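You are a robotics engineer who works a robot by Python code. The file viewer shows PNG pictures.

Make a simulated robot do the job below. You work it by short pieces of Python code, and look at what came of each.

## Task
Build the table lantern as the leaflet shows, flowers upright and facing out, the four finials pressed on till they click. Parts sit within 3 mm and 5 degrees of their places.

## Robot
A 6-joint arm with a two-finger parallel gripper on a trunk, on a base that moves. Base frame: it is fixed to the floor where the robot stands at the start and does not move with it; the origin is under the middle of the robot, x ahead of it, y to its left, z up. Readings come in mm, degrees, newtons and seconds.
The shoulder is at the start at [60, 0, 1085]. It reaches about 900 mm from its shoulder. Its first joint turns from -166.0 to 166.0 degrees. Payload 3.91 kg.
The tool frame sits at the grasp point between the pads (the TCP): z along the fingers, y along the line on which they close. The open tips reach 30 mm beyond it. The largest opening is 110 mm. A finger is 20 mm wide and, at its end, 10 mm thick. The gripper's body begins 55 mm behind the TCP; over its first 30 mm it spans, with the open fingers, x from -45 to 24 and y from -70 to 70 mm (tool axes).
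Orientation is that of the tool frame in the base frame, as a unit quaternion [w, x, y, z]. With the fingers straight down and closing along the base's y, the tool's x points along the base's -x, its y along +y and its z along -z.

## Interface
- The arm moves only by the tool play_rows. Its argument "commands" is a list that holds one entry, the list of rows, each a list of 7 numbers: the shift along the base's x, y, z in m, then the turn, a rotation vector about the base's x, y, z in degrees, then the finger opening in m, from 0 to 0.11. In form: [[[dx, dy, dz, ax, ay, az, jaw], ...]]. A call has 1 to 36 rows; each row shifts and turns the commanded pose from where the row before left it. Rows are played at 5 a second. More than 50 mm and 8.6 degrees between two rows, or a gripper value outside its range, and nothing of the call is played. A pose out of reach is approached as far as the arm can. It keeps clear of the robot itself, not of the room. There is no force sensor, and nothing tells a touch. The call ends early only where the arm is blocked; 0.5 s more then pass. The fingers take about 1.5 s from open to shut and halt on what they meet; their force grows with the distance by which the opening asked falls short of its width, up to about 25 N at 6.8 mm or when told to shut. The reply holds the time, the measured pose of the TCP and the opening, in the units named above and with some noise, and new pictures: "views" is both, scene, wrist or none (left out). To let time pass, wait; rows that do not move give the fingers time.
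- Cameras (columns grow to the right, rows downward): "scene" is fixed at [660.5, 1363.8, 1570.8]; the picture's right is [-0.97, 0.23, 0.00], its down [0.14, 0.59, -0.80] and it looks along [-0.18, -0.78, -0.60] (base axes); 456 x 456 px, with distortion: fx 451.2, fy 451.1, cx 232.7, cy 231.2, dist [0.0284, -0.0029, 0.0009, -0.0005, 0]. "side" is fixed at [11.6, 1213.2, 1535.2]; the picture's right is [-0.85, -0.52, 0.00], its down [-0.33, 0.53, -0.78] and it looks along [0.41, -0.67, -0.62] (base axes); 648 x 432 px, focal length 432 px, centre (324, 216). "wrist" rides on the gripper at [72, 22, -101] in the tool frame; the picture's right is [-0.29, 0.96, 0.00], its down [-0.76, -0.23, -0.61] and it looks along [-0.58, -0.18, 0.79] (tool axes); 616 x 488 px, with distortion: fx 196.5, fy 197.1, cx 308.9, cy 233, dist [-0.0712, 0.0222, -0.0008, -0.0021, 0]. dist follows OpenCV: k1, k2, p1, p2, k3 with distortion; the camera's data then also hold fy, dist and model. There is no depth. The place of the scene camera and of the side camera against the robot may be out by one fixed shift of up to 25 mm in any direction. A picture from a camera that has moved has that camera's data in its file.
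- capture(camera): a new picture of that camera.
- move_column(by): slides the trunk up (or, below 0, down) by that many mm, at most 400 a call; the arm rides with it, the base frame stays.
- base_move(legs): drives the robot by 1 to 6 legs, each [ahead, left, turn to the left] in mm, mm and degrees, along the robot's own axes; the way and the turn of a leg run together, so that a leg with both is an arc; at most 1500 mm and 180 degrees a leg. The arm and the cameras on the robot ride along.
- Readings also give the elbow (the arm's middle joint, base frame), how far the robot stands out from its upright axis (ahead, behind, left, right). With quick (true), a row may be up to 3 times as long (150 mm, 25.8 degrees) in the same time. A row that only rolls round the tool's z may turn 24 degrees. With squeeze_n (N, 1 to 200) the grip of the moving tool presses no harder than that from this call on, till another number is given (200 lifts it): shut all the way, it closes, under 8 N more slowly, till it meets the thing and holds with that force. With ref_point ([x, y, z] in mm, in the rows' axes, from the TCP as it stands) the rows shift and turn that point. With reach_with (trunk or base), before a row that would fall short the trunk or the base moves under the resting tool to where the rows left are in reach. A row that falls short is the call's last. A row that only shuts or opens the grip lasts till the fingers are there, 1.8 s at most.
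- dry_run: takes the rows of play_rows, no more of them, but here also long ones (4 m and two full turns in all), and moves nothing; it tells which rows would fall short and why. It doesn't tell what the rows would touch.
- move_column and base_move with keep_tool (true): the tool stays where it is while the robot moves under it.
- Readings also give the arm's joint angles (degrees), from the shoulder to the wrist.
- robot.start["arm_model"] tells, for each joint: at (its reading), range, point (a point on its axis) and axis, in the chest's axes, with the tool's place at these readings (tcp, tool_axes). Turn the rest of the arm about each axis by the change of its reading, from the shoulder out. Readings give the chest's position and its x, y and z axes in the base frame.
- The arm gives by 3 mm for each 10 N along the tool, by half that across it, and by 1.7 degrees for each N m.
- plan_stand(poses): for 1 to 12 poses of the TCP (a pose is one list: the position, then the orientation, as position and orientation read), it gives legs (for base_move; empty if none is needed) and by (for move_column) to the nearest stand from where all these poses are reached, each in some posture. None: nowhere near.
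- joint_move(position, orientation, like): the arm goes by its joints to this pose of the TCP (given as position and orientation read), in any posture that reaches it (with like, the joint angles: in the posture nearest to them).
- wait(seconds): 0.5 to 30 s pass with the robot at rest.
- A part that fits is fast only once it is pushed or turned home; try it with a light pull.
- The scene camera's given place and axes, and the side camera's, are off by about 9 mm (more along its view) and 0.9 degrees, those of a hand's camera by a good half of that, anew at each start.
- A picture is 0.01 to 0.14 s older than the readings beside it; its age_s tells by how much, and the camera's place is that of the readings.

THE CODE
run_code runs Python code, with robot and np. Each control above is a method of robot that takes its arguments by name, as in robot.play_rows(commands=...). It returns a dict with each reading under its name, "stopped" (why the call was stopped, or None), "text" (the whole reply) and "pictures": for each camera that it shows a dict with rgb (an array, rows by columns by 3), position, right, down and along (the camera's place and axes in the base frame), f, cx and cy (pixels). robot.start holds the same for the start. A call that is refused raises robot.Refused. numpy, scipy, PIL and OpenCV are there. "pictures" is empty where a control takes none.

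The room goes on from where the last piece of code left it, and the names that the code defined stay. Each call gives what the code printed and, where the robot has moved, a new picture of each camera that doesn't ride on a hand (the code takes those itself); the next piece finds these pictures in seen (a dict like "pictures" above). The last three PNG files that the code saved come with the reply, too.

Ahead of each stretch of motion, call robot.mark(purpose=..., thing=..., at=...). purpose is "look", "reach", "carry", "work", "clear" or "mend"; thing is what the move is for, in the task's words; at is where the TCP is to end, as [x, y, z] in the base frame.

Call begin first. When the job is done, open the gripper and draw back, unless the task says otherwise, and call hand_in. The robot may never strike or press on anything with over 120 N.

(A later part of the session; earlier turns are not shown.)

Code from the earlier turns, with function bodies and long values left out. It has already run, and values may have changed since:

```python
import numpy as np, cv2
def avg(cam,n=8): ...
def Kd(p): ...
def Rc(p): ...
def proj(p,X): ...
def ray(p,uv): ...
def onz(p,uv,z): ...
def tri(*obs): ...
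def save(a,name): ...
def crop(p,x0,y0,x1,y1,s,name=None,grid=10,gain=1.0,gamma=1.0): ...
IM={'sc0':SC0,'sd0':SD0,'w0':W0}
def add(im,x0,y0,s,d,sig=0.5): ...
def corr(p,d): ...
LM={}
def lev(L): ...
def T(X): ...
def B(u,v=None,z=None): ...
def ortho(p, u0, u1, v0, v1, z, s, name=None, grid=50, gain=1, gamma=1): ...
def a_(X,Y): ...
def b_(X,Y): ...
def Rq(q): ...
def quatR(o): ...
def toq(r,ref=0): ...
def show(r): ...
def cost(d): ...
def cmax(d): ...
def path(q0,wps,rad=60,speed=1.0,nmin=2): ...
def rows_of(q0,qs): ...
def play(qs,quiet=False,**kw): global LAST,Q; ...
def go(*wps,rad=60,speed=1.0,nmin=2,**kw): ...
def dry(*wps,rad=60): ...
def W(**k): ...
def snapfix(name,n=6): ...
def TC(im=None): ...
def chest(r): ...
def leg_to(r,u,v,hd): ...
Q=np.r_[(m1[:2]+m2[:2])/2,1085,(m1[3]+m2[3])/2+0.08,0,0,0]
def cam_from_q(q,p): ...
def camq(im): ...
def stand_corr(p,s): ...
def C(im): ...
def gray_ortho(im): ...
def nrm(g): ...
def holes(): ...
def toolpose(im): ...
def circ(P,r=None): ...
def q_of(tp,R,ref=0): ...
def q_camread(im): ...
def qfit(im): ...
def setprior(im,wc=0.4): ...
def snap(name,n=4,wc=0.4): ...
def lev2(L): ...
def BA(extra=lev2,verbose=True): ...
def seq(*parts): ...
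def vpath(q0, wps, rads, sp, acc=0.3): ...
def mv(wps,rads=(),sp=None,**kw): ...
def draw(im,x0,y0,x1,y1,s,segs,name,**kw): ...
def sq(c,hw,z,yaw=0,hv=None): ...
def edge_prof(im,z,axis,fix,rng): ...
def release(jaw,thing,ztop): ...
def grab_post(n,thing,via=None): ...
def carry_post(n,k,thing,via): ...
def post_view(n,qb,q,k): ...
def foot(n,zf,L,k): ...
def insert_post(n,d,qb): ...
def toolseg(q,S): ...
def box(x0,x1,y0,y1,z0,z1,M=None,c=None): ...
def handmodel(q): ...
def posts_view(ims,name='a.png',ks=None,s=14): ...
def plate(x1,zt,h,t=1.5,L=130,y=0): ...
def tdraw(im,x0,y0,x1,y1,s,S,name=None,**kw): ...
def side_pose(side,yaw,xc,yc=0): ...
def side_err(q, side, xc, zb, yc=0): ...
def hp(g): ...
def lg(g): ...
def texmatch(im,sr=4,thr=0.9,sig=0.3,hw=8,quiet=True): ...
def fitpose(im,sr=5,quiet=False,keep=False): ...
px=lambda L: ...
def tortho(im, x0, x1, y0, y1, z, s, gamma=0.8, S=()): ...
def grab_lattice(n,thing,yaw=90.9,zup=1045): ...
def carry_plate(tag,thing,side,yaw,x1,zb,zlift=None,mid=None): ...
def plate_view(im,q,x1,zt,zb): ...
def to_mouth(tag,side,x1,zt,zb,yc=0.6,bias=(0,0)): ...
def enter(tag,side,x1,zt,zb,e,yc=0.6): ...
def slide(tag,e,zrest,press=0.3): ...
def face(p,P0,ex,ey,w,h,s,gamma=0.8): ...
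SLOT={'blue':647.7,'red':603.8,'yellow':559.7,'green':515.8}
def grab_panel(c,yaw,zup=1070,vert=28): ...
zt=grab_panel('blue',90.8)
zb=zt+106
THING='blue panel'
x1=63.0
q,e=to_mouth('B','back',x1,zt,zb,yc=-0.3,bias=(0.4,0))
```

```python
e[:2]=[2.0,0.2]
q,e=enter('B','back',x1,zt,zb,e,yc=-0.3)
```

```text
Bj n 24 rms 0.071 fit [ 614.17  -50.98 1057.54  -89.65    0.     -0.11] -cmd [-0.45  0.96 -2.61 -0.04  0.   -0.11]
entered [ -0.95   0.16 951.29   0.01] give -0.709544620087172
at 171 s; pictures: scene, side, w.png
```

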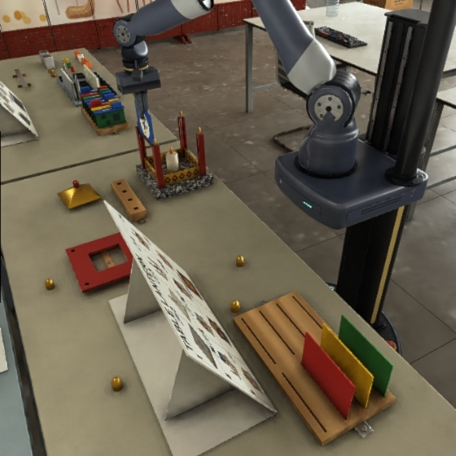

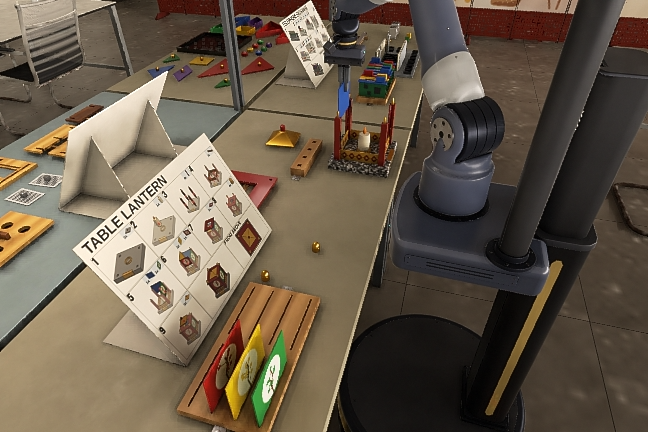

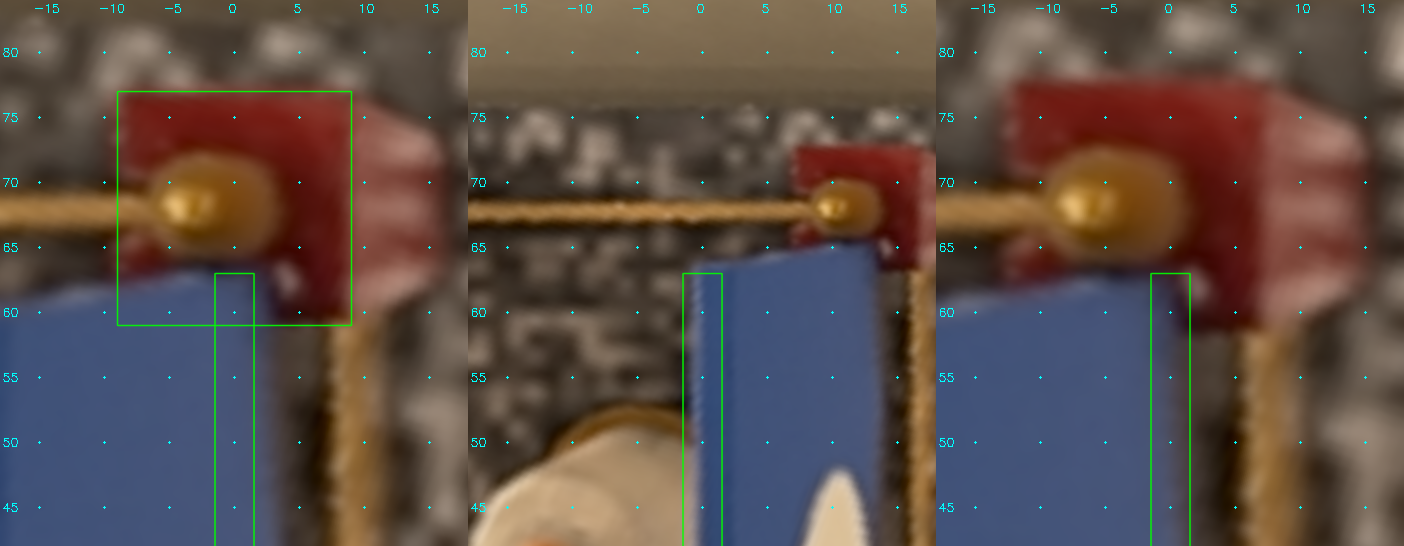

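```python
e[:2]=[-1.2,0.2]
q=slide('B',e,864+zb,press=0.8); plate_view('Bk',q,x1,zt,zb)
print(IM['Bk']['m']-Q)
```

```text
Bk n 24 rms 0.105 fit [613.52 -51.96 970.66 -89.68  -0.15   0.01] -cmd [-0.5  -0.12  1.22 -0.07 -0.15  0.01]
rest 970.6611417702912 expected 970.2456535719833
[ 0.14 -0.61 -0.45 -0.02 -0.16 -0.02  2.  ]
at 173 s; pictures: scene, side, w.png
```

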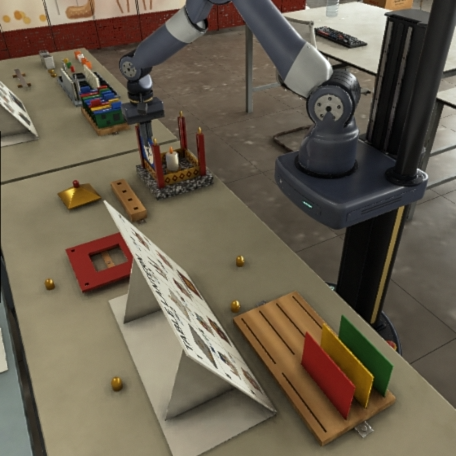

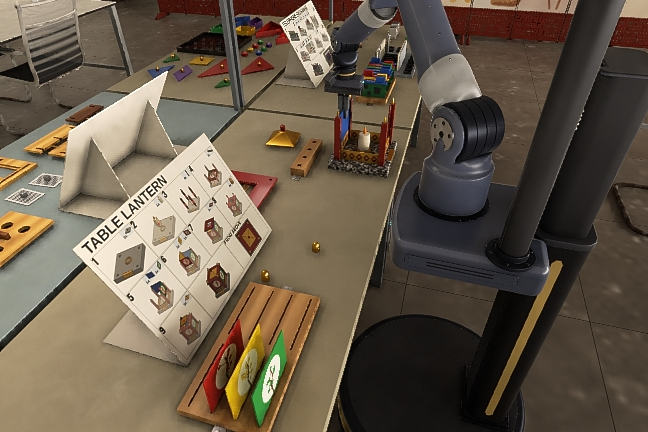

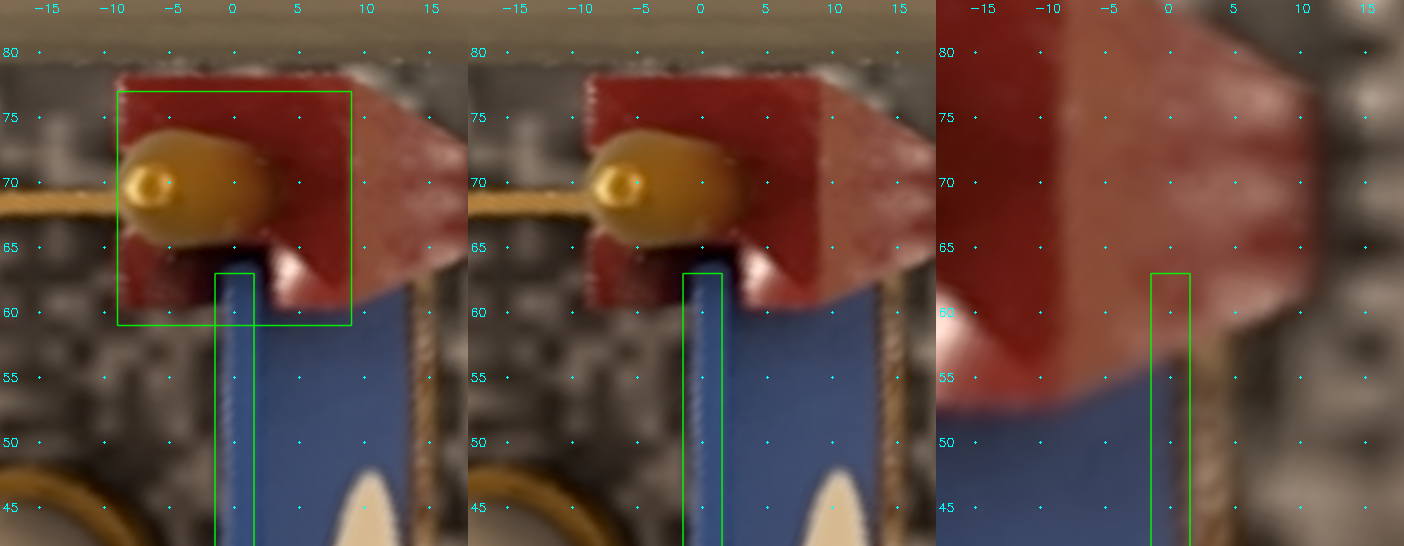

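```python
release(24,'blue panel',1040)
zt=grab_panel('green',-89.3); print(zt)
```

```text
n 29 cmd [516.  807.6 913.5 -89.3   0.    0.   26. ] err [ 0.66  1.65 -2.7  -0.01 -0.14 -0.18] gap 25.3 J [-61.6, 57.9, 0.0, 74.2, 0.2, 48.0, 150.3] trunk 5.0 stop None
[516.14 808.35 910.21 -89.35  -0.13  -0.17]
0.6128461329273023
at 180 s; pictures: scene, side, w.png
```

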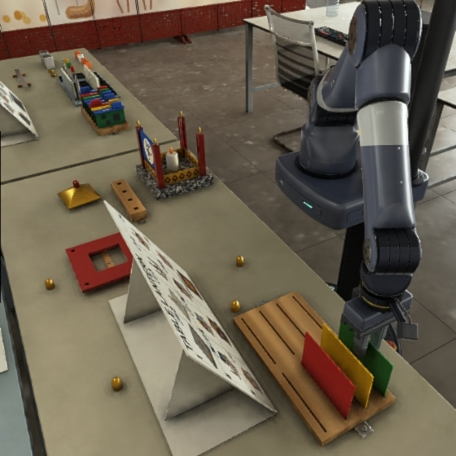

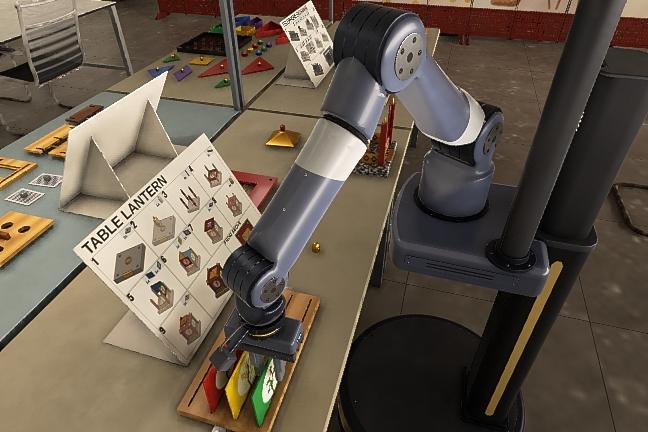

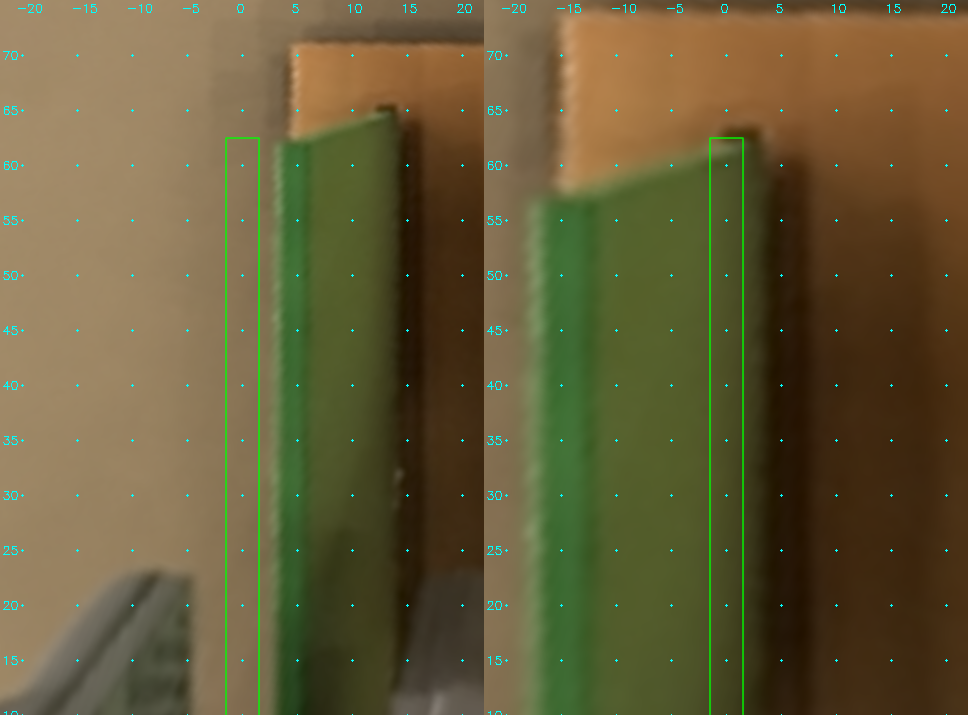

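```python
x1=62.2; zb=zt+106.3; THING='green panel'
q=carry_plate('G',THING,'right',0,x1,zb,zlift=1050,mid=[570,450,1125,-55,0,0,0]); plate_view('Gh',q,x1,zt,zb)
```

```text
gap 2.4
n 32 cmd [ 540.5 -123.  1108.9    0.4    0.     0.     0. ] err [-0.05 -1.98 -1.51  0.04  0.13 -0.1 ] gap 2.2 J [59.3, 43.7, 0.0, 61.3, -0.2, 75.0, -60.0] trunk 5.0 stop None
Gh n 38 rms 0.056 fit [ 540.19 -124.15 1107.74    0.38    0.14   -0.  ] -cmd [-0.35 -1.19 -1.17  0.02  0.14 -0.  ]
err [   0.6     1.19 1000.82   -0.02]
at 188 s; pictures: scene, side, w.png
```

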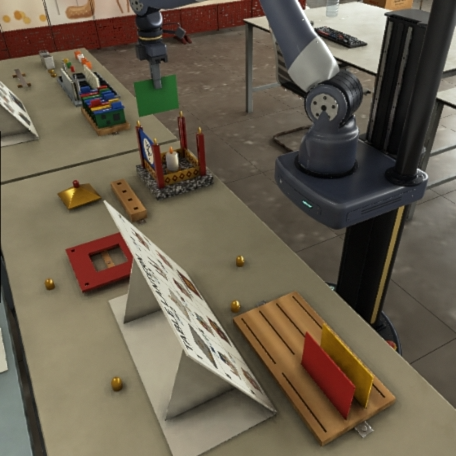

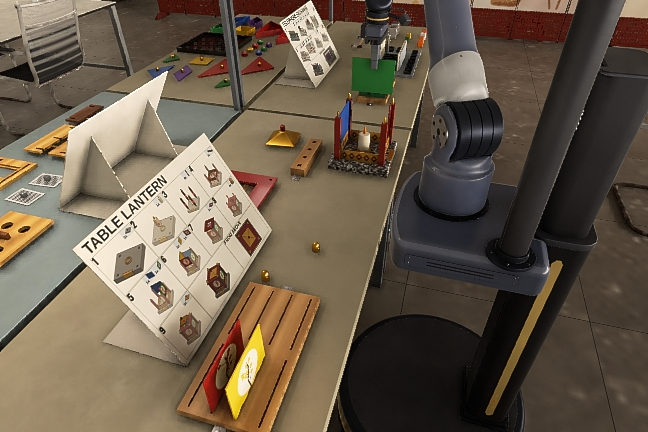

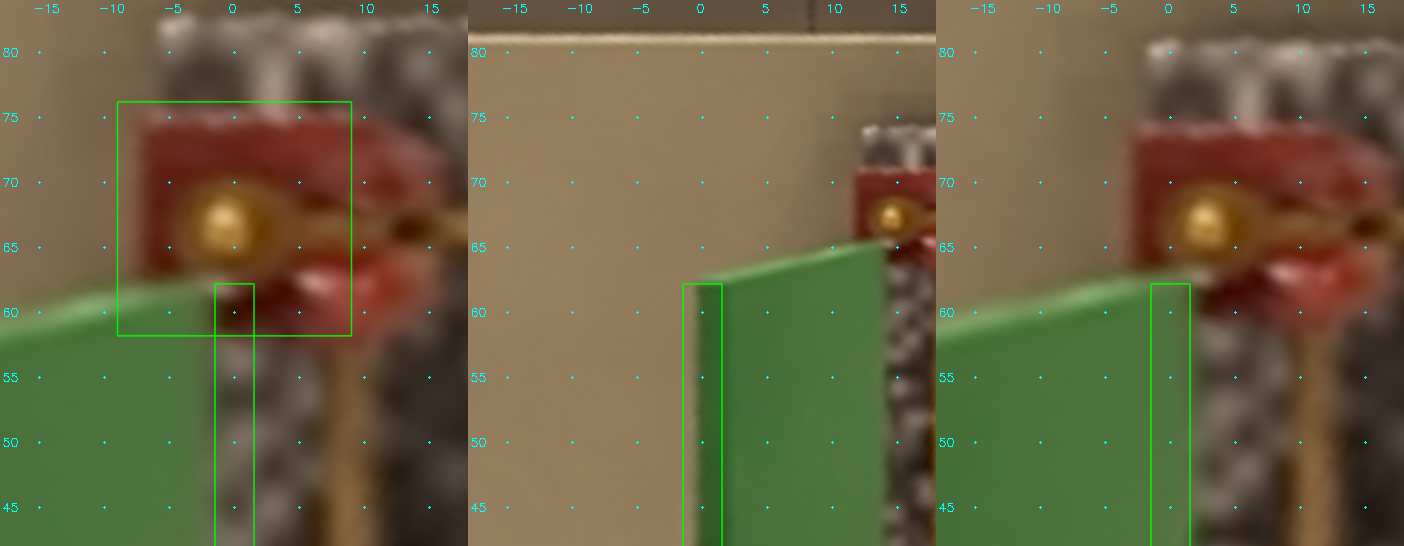

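```python
x1=62.7
q,e=to_mouth('G','right',x1,zt,zb,yc=0.4,bias=(0.3,0.4))
if np.abs(e[:2]).max()<1.6: q,e=enter('G','right',x1,zt,zb,e,yc=0.4)
else: plate_view('Gi',q,x1,zt,zb)
```

```text
Gi n 38 rms 0.054 fit [ 541.06 -121.77 1081.54    0.39    0.15    0.04] -cmd [-0.32  0.48 -1.05  0.04  0.15  0.04]
at mouth [  0.56  -1.26 974.62  -0.03]
Gj n 39 rms 0.059 fit [ 543.08 -122.47 1058.12    0.4     0.26    0.03] -cmd [ 1.31  0.65 -1.85  0.08  0.26  0.03]
entered [ -1.57  -0.94 951.19  -0.04] give -0.8023847078611652
at 191 s; pictures: scene, side, w.png
```

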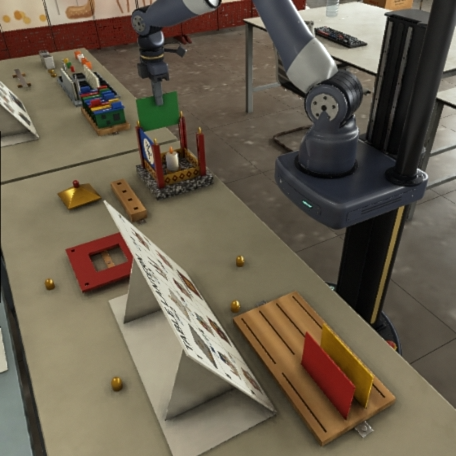

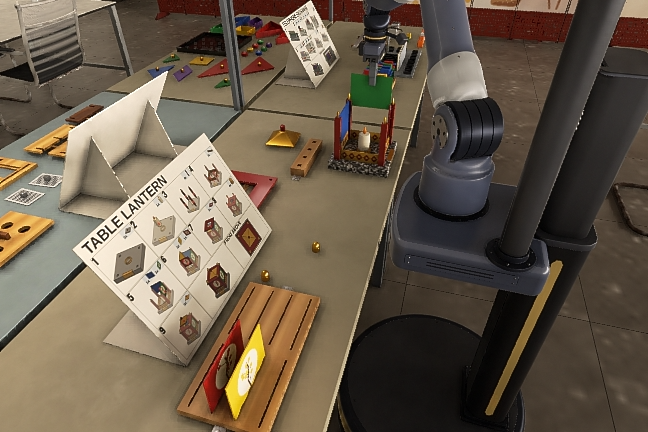

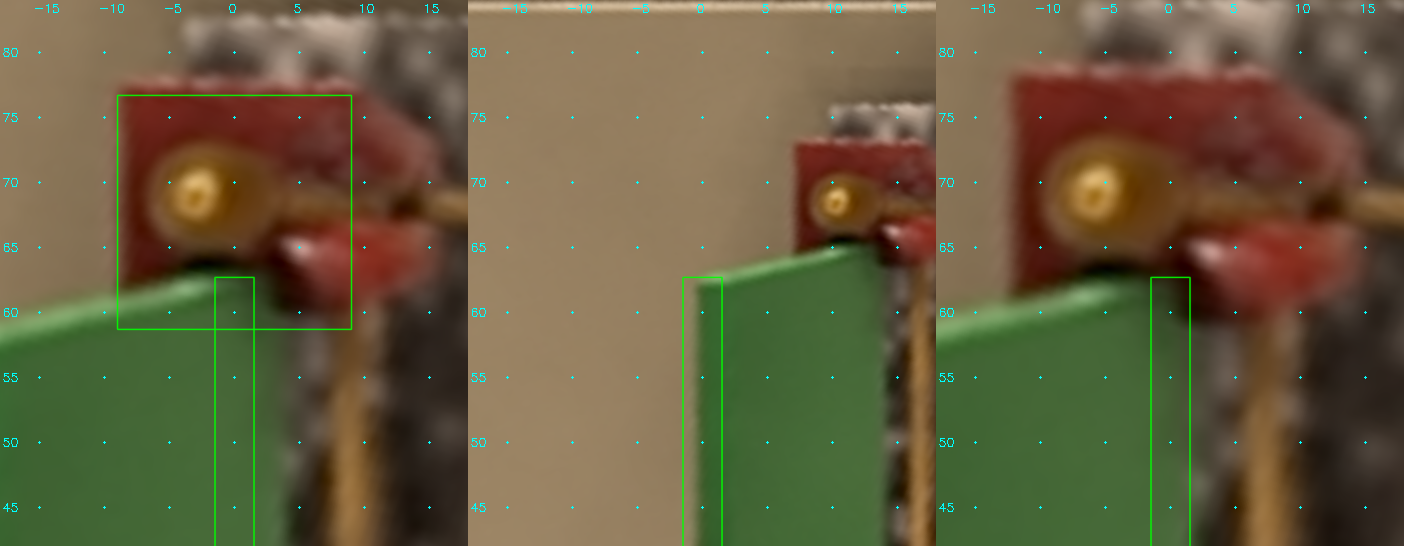

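```python
q=slide('G',e,864+zb,press=0.3); plate_view('Gk',q,x1,zt,zb); import shutil; shutil.copy('w.png','a.png')
if abs(q[2]-864-zb)<1.8:
    release(24,'green panel',1040)
    zt=grab_panel('yellow',90.8); print(zt)
```

```text
Gk n 36 rms 0.117 fit [ 541.75 -123.09  971.14    0.44    0.02    0.07] -cmd [0.77 0.51 0.53 0.11 0.02 0.07]
rest 971.1408892083904 expected 970.9128461329273
n 31 cmd [559.9 802.6 913.5  90.8   0.    0.   26. ] err [-0.13  0.28 -5.6  -0.11  0.27 -0.21] gap 25.2 J [-57.4, 60.1, 0.0, 69.6, -0.2, 50.3, -33.6] trunk 5.0 stop None
[560.05 803.06 907.61  90.62   0.19  -0.19]
-1.9855156219497303
at 201 s; pictures: scene, side, a.png, w.png
```

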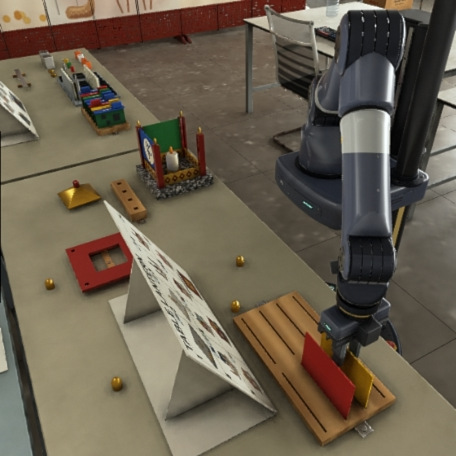

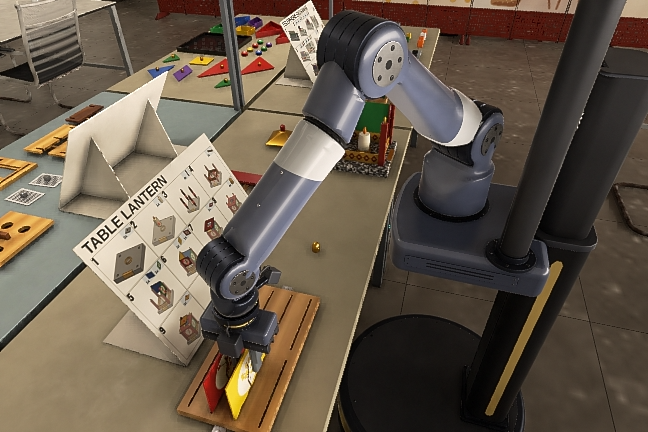

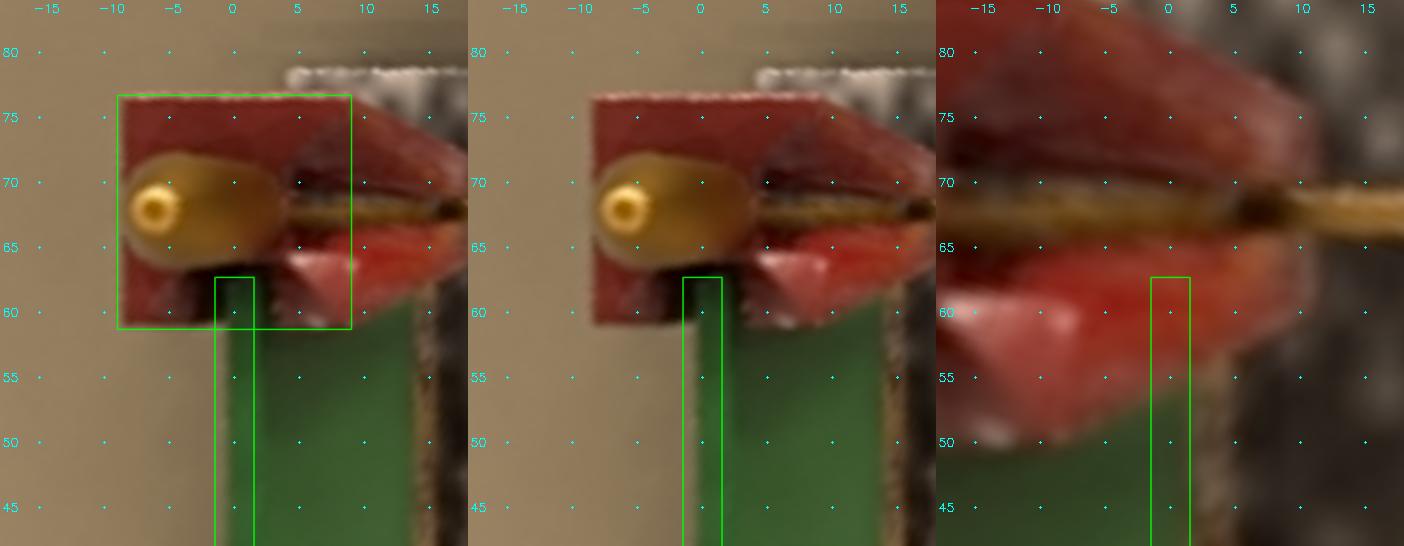

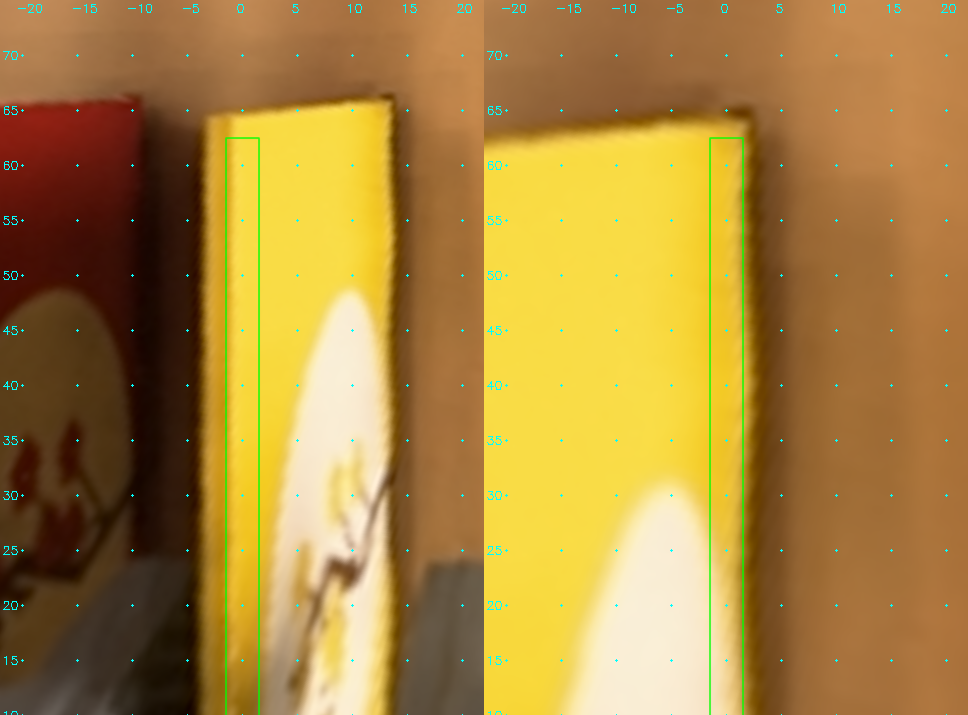

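```python
x1=64.4; zb=zt+106.3; THING='yellow panel'
q=carry_plate('Y',THING,'left',0,x1,zb,zlift=1050,mid=[565,450,1122,52,0,0,0]); plate_view('Yh',q,x1,zt,zb)
```

```text
gap 2.0
n 29 cmd [ 542.1   16.5 1106.3    0.4    0.     0.     0. ] err [-0.66  3.61 -4.21 -0.07  0.19 -0.55] gap 2.2 J [49.4, 27.3, 0.0, 88.6, -0.4, 63.8, -50.0] trunk 5.0 stop None
Yh n 20 rms 0.074 fit [ 542.02   18.98 1103.99    0.43    0.07   -0.25] -cmd [-0.11  2.45 -2.32  0.07  0.07 -0.25]
err [  0.23  -1.99 999.68  -0.07]
at 208 s; pictures: scene, side, w.png
```

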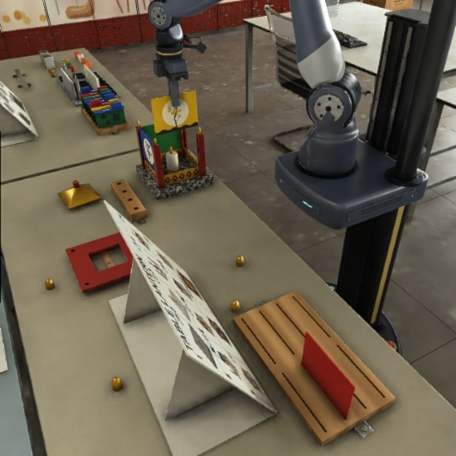

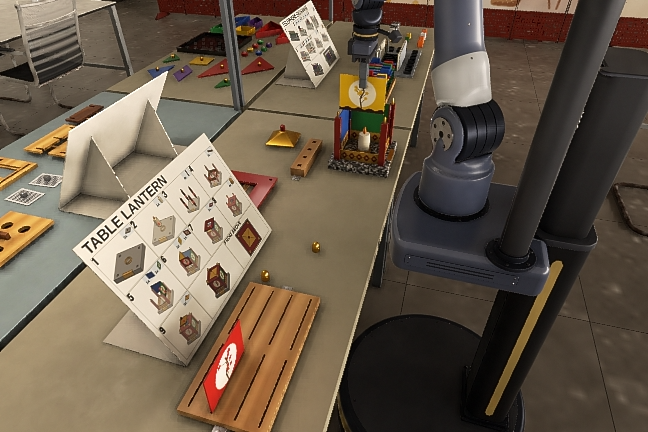

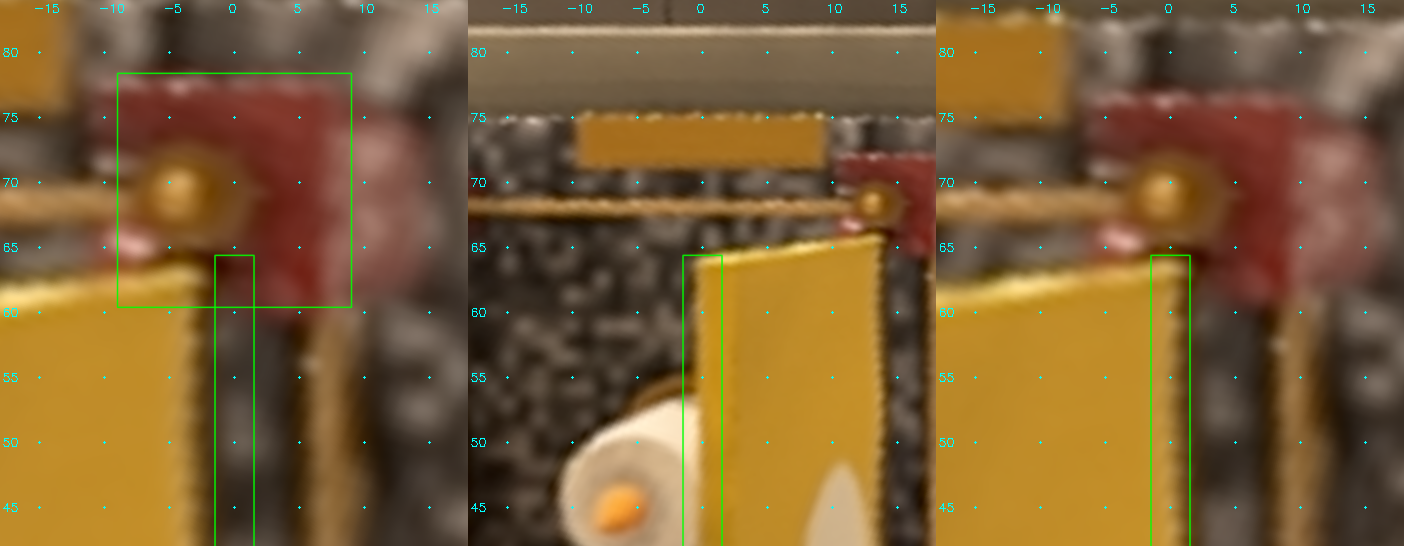

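```python
q,e=to_mouth('Y','left',x1,zt,zb,yc=-0.2,bias=(0.3,0.0))
if np.abs(e[:2]).max()<1.6: q,e=enter('Y','left',x1,zt,zb,e,yc=-0.2)
else: plate_view('Yi',q,x1,zt,zb)
```

```text
Yi n 18 rms 0.052 fit [ 542.7    17.01 1079.35    0.44    0.09   -0.22] -cmd [ 0.26  1.55 -1.78  0.13  0.09 -0.22]
at mouth [ -0.11   0.13 975.04  -0.08]
Yj n 20 rms 0.077 fit [ 542.8    16.66 1054.23    0.42    0.19   -0.38] -cmd [ 0.43  1.11 -3.86  0.16  0.19 -0.38]
entered [ -0.34   0.78 949.92  -0.06] give -2.079115165230178
at 211 s; pictures: scene, side, w.png
```

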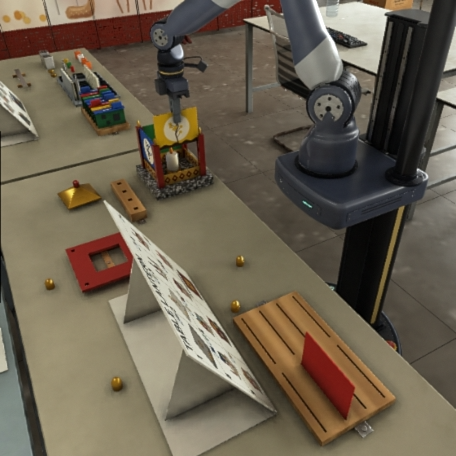

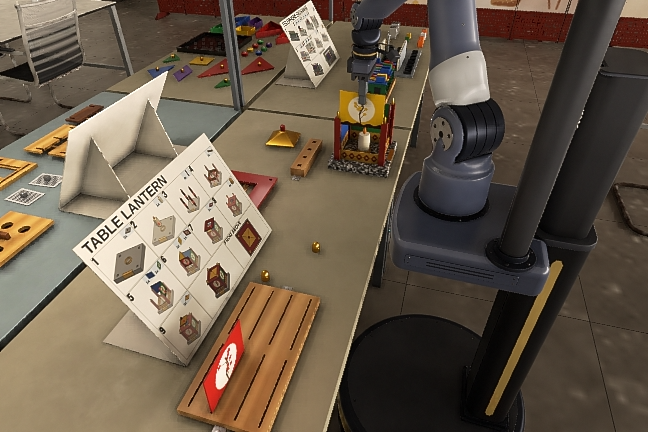

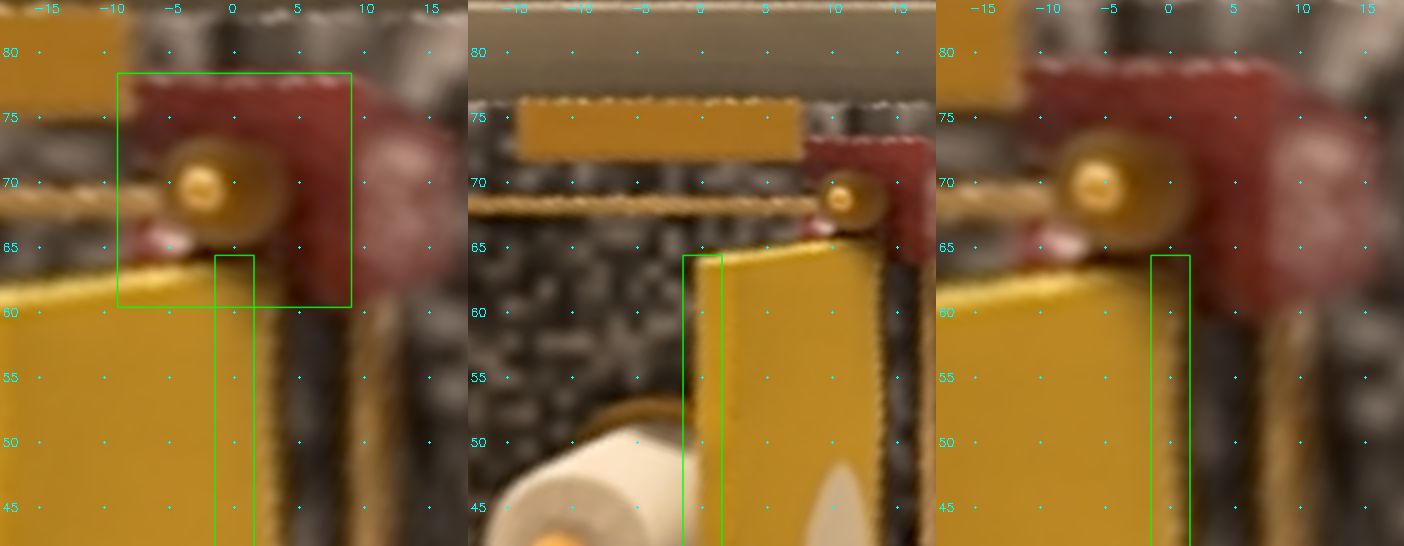

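```python
q=slide('Y',e,864+zb,press=0.3); plate_view('Yk',q,x1,zt,zb); shutil.copy('w.png','a.png')
if abs(q[2]-864-zb)<1.8:
    release(24,'yellow panel',1040)
    zt=grab_panel('red',-89.3); print(zt)
```

```text
Yk n 19 rms 0.091 fit [542.21  16.63 968.83   0.43   0.13   0.12] -cmd [0.02 0.69 0.82 0.17 0.13 0.12]
rest 968.8325823814168 expected 968.3144843780502
n 28 cmd [604.  807.6 913.5 -89.3   0.    0.   26. ] err [ 0.39 -1.66 -4.8   0.31 -0.05 -0.25] gap 25.2 J [-53.7, 63.5, 0.0, 61.9, 0.2, 54.7, 142.2] trunk 5.0 stop None
[604.44 806.43 908.71 -89.02  -0.08  -0.22]
-0.889390868766327
at 220 s; pictures: scene, side, a.png, w.png
```

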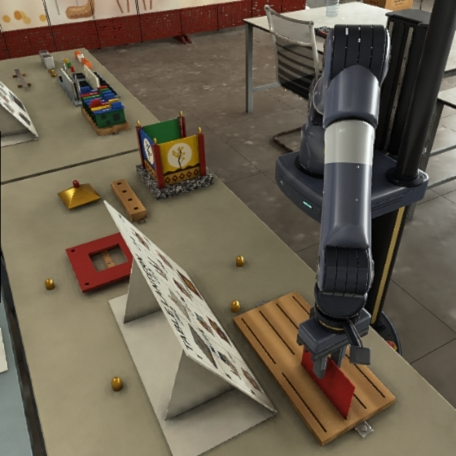

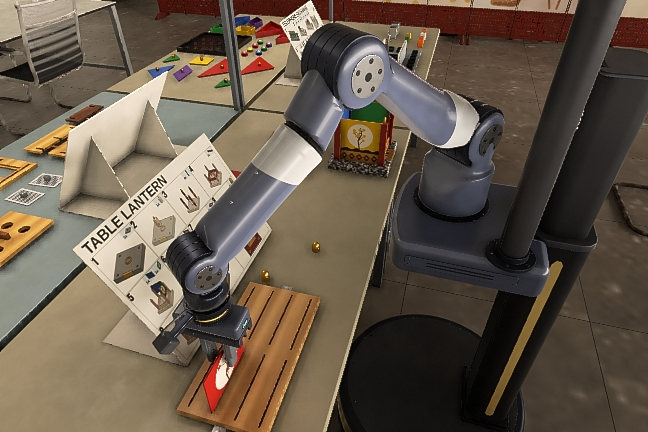

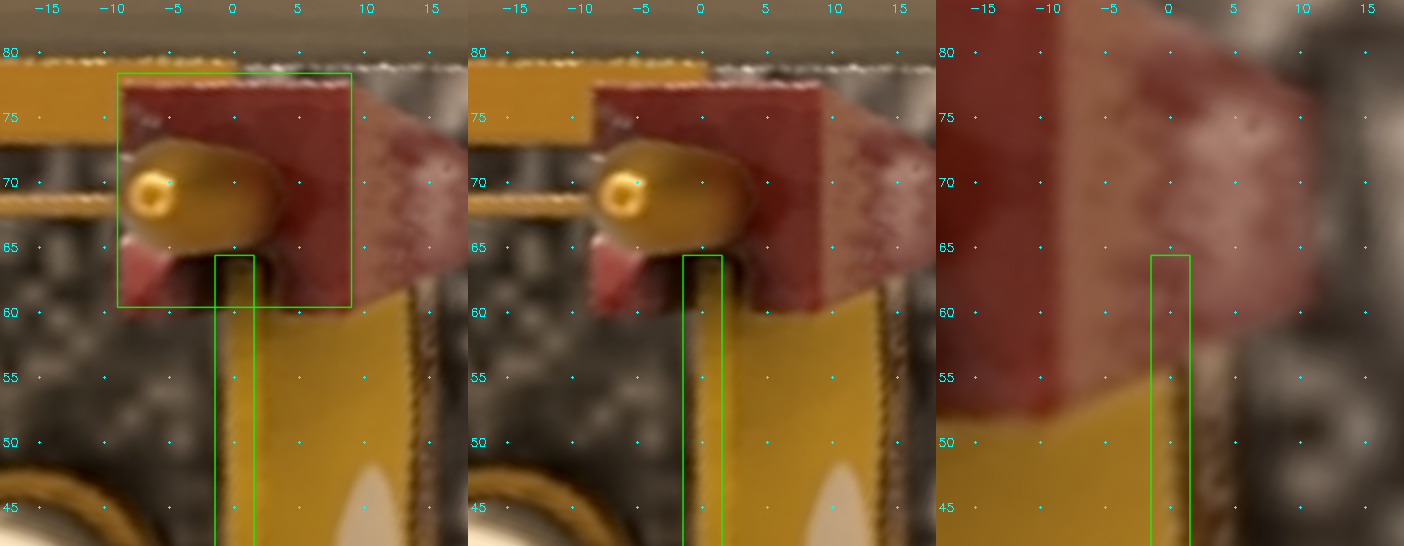

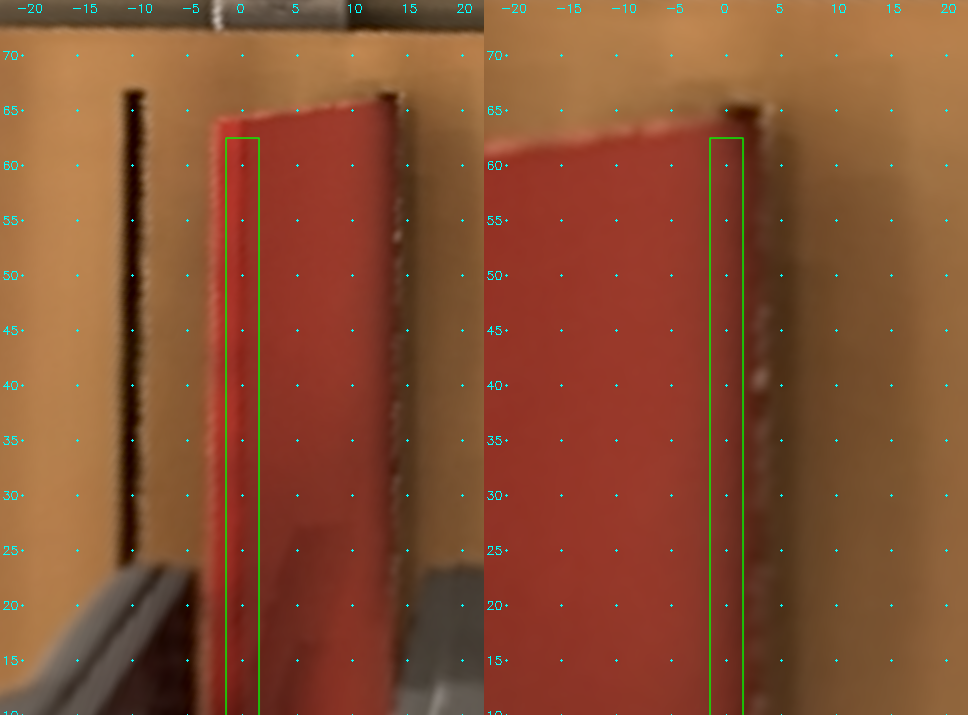

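```python
x1=64.1; zb=zt+106.3; THING='red panel'
q=carry_plate('R',THING,'front',-90,x1,zb,zlift=1030,mid=[570,450,1122,-89.5,0,0,0]); plate_view('Rh',q,x1,zt,zb)
```

```text
gap 2.4
n 30 cmd [ 473.3  -52.7 1107.4  -89.6    0.     0.     0. ] err [-0.72  0.5  -3.71  0.17 -0.07 -0.09] gap 2.3 J [62.0, 30.1, 0.0, 84.1, -0.3, 65.8, 27.2] trunk 5.0 stop None
Rh n 36 rms 0.075 fit [ 472.17  -51.89 1104.74  -89.42   -0.12   -0.25] -cmd [-1.15  0.8  -2.67  0.22 -0.12 -0.25]
err [  1.6   -0.59 999.33  -0.22]
at 228 s; pictures: scene, side, w.png
```

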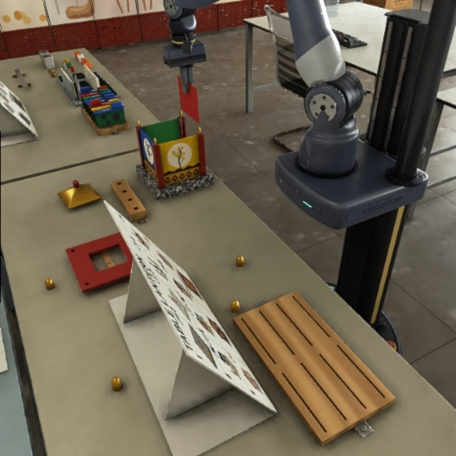

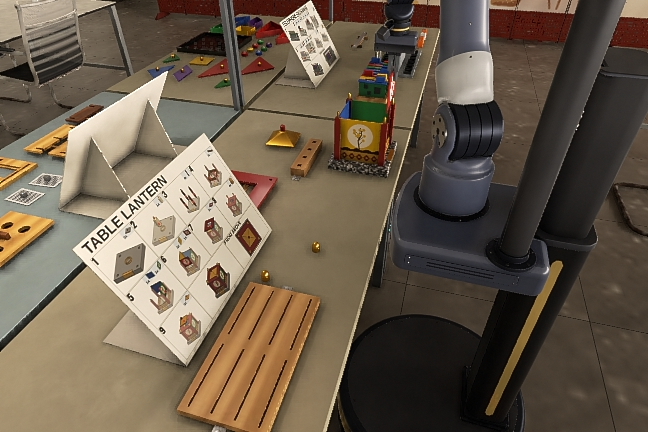

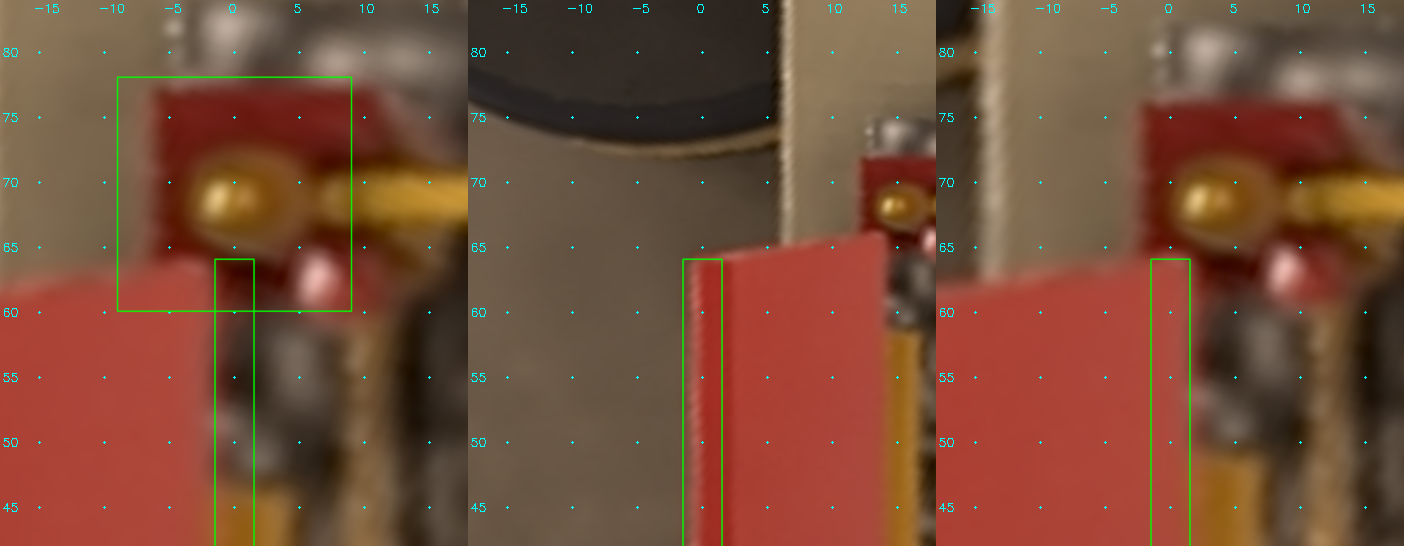

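```python
x1=64.3
q,e=to_mouth('R','front',x1,zt,zb,yc=0.3,bias=(0.5,0.0))
if np.abs(e[:2]).max()<1.6: q,e=enter('R','front',x1,zt,zb,e,yc=0.3)
else: plate_view('Ri',q,x1,zt,zb)
```

```text
Ri n 35 rms 0.085 fit [ 474.09  -53.03 1081.    -89.41   -0.12   -0.31] -cmd [-0.3   0.14 -1.57  0.36 -0.12 -0.31]
at mouth [ -0.02   0.37 975.59  -0.23]
Rj n 34 rms 0.092 fit [ 474.21  -50.51 1056.89  -89.91   -0.15   -0.31] -cmd [-0.17  2.4  -2.09  0.03 -0.15 -0.31]
entered [ -0.62  -2.1  951.48   0.27] give -0.5174498897156354
at 231 s; pictures: scene, side, w.png
```

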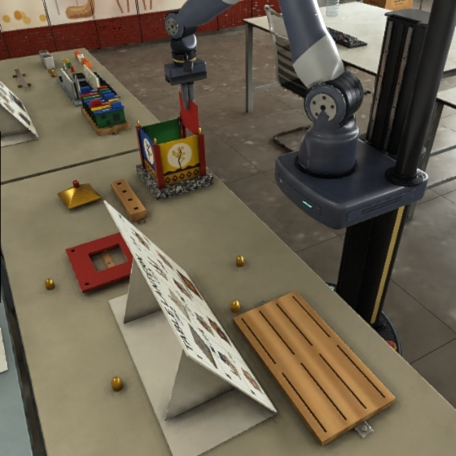

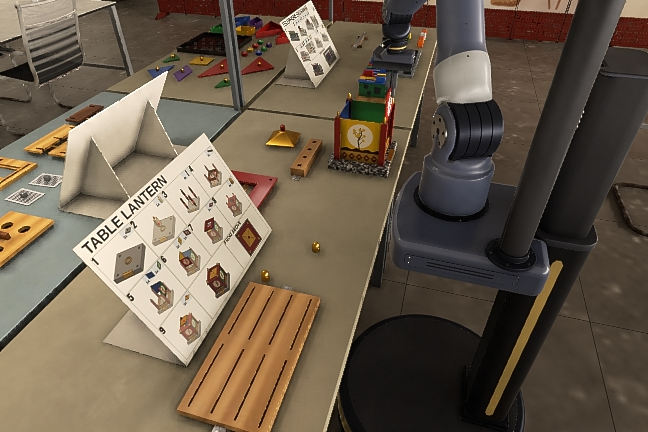

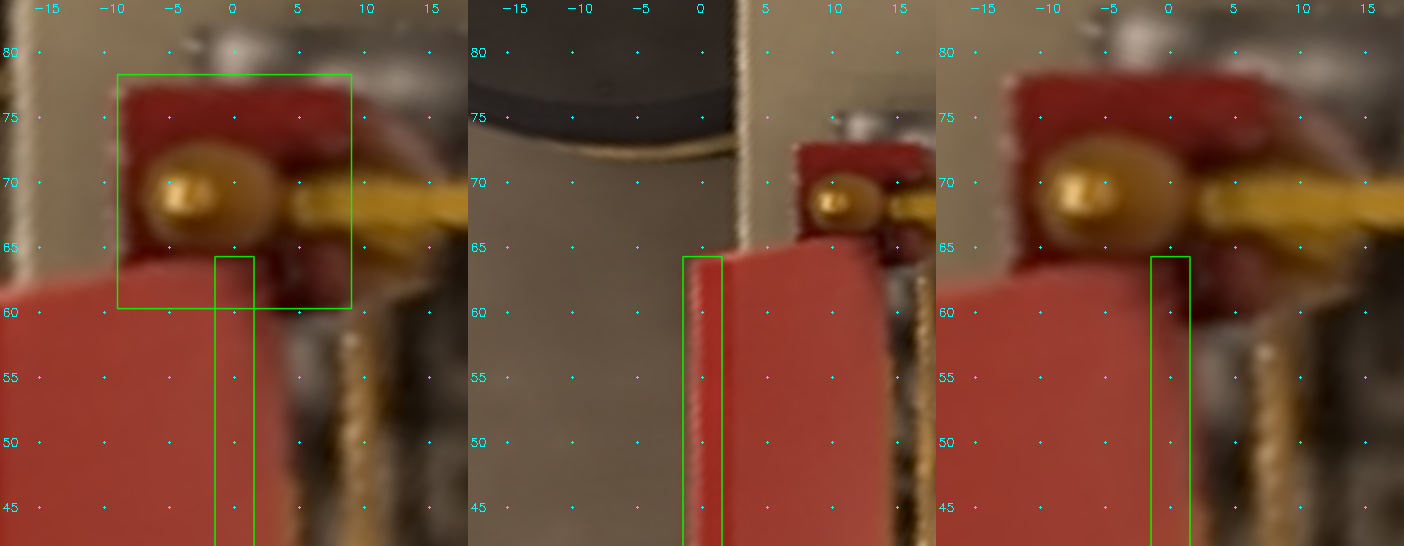

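```python
e[:2]=[-0.6,-2.8]
q=slide('R',e,864+zb,press=0.3); plate_view('Rk',q,x1,zt,zb)
for n in ['fFR','fFL','fBL','fBR','iFR','iFL','iBL','iBR']: print(n,T(LM[n]))
zf=np.mean([LM[n][2] for n in ['fFR','fFL','fBL','fBR']])
save(np.hstack([ortho(C(i),745,945,150,350,zf,2.4,grid=50,gamma=0.75) for i in ['w9b','p4a','v1']]),'a.png')
print(q)
```

```text
Rk n 34 rms 0.126 fit [473.84 -52.95 969.32 -89.91  -0.18  -0.33] -cmd [-0.24  1.36  0.21  0.02 -0.18 -0.33]
rest 969.3242968887643 expected 969.4106091312336
fFR [775.15 179.42 822.6 ]
fFL [774.16 319.19 822.62]
fBL [914.08 320.02 822.73]
fBR [915.1  180.53 822.53]
iFR [805.48 210.11 822.  ]
iFL [805.56 289.26 822.93]
iBL [883.97 289.6  822.55]
iBR [881.86 211.29 822.52]
[473.84 -52.95 969.32 -89.91  -0.18  -0.33]
at 233 s; pictures: scene, side, w.png, a.png
```

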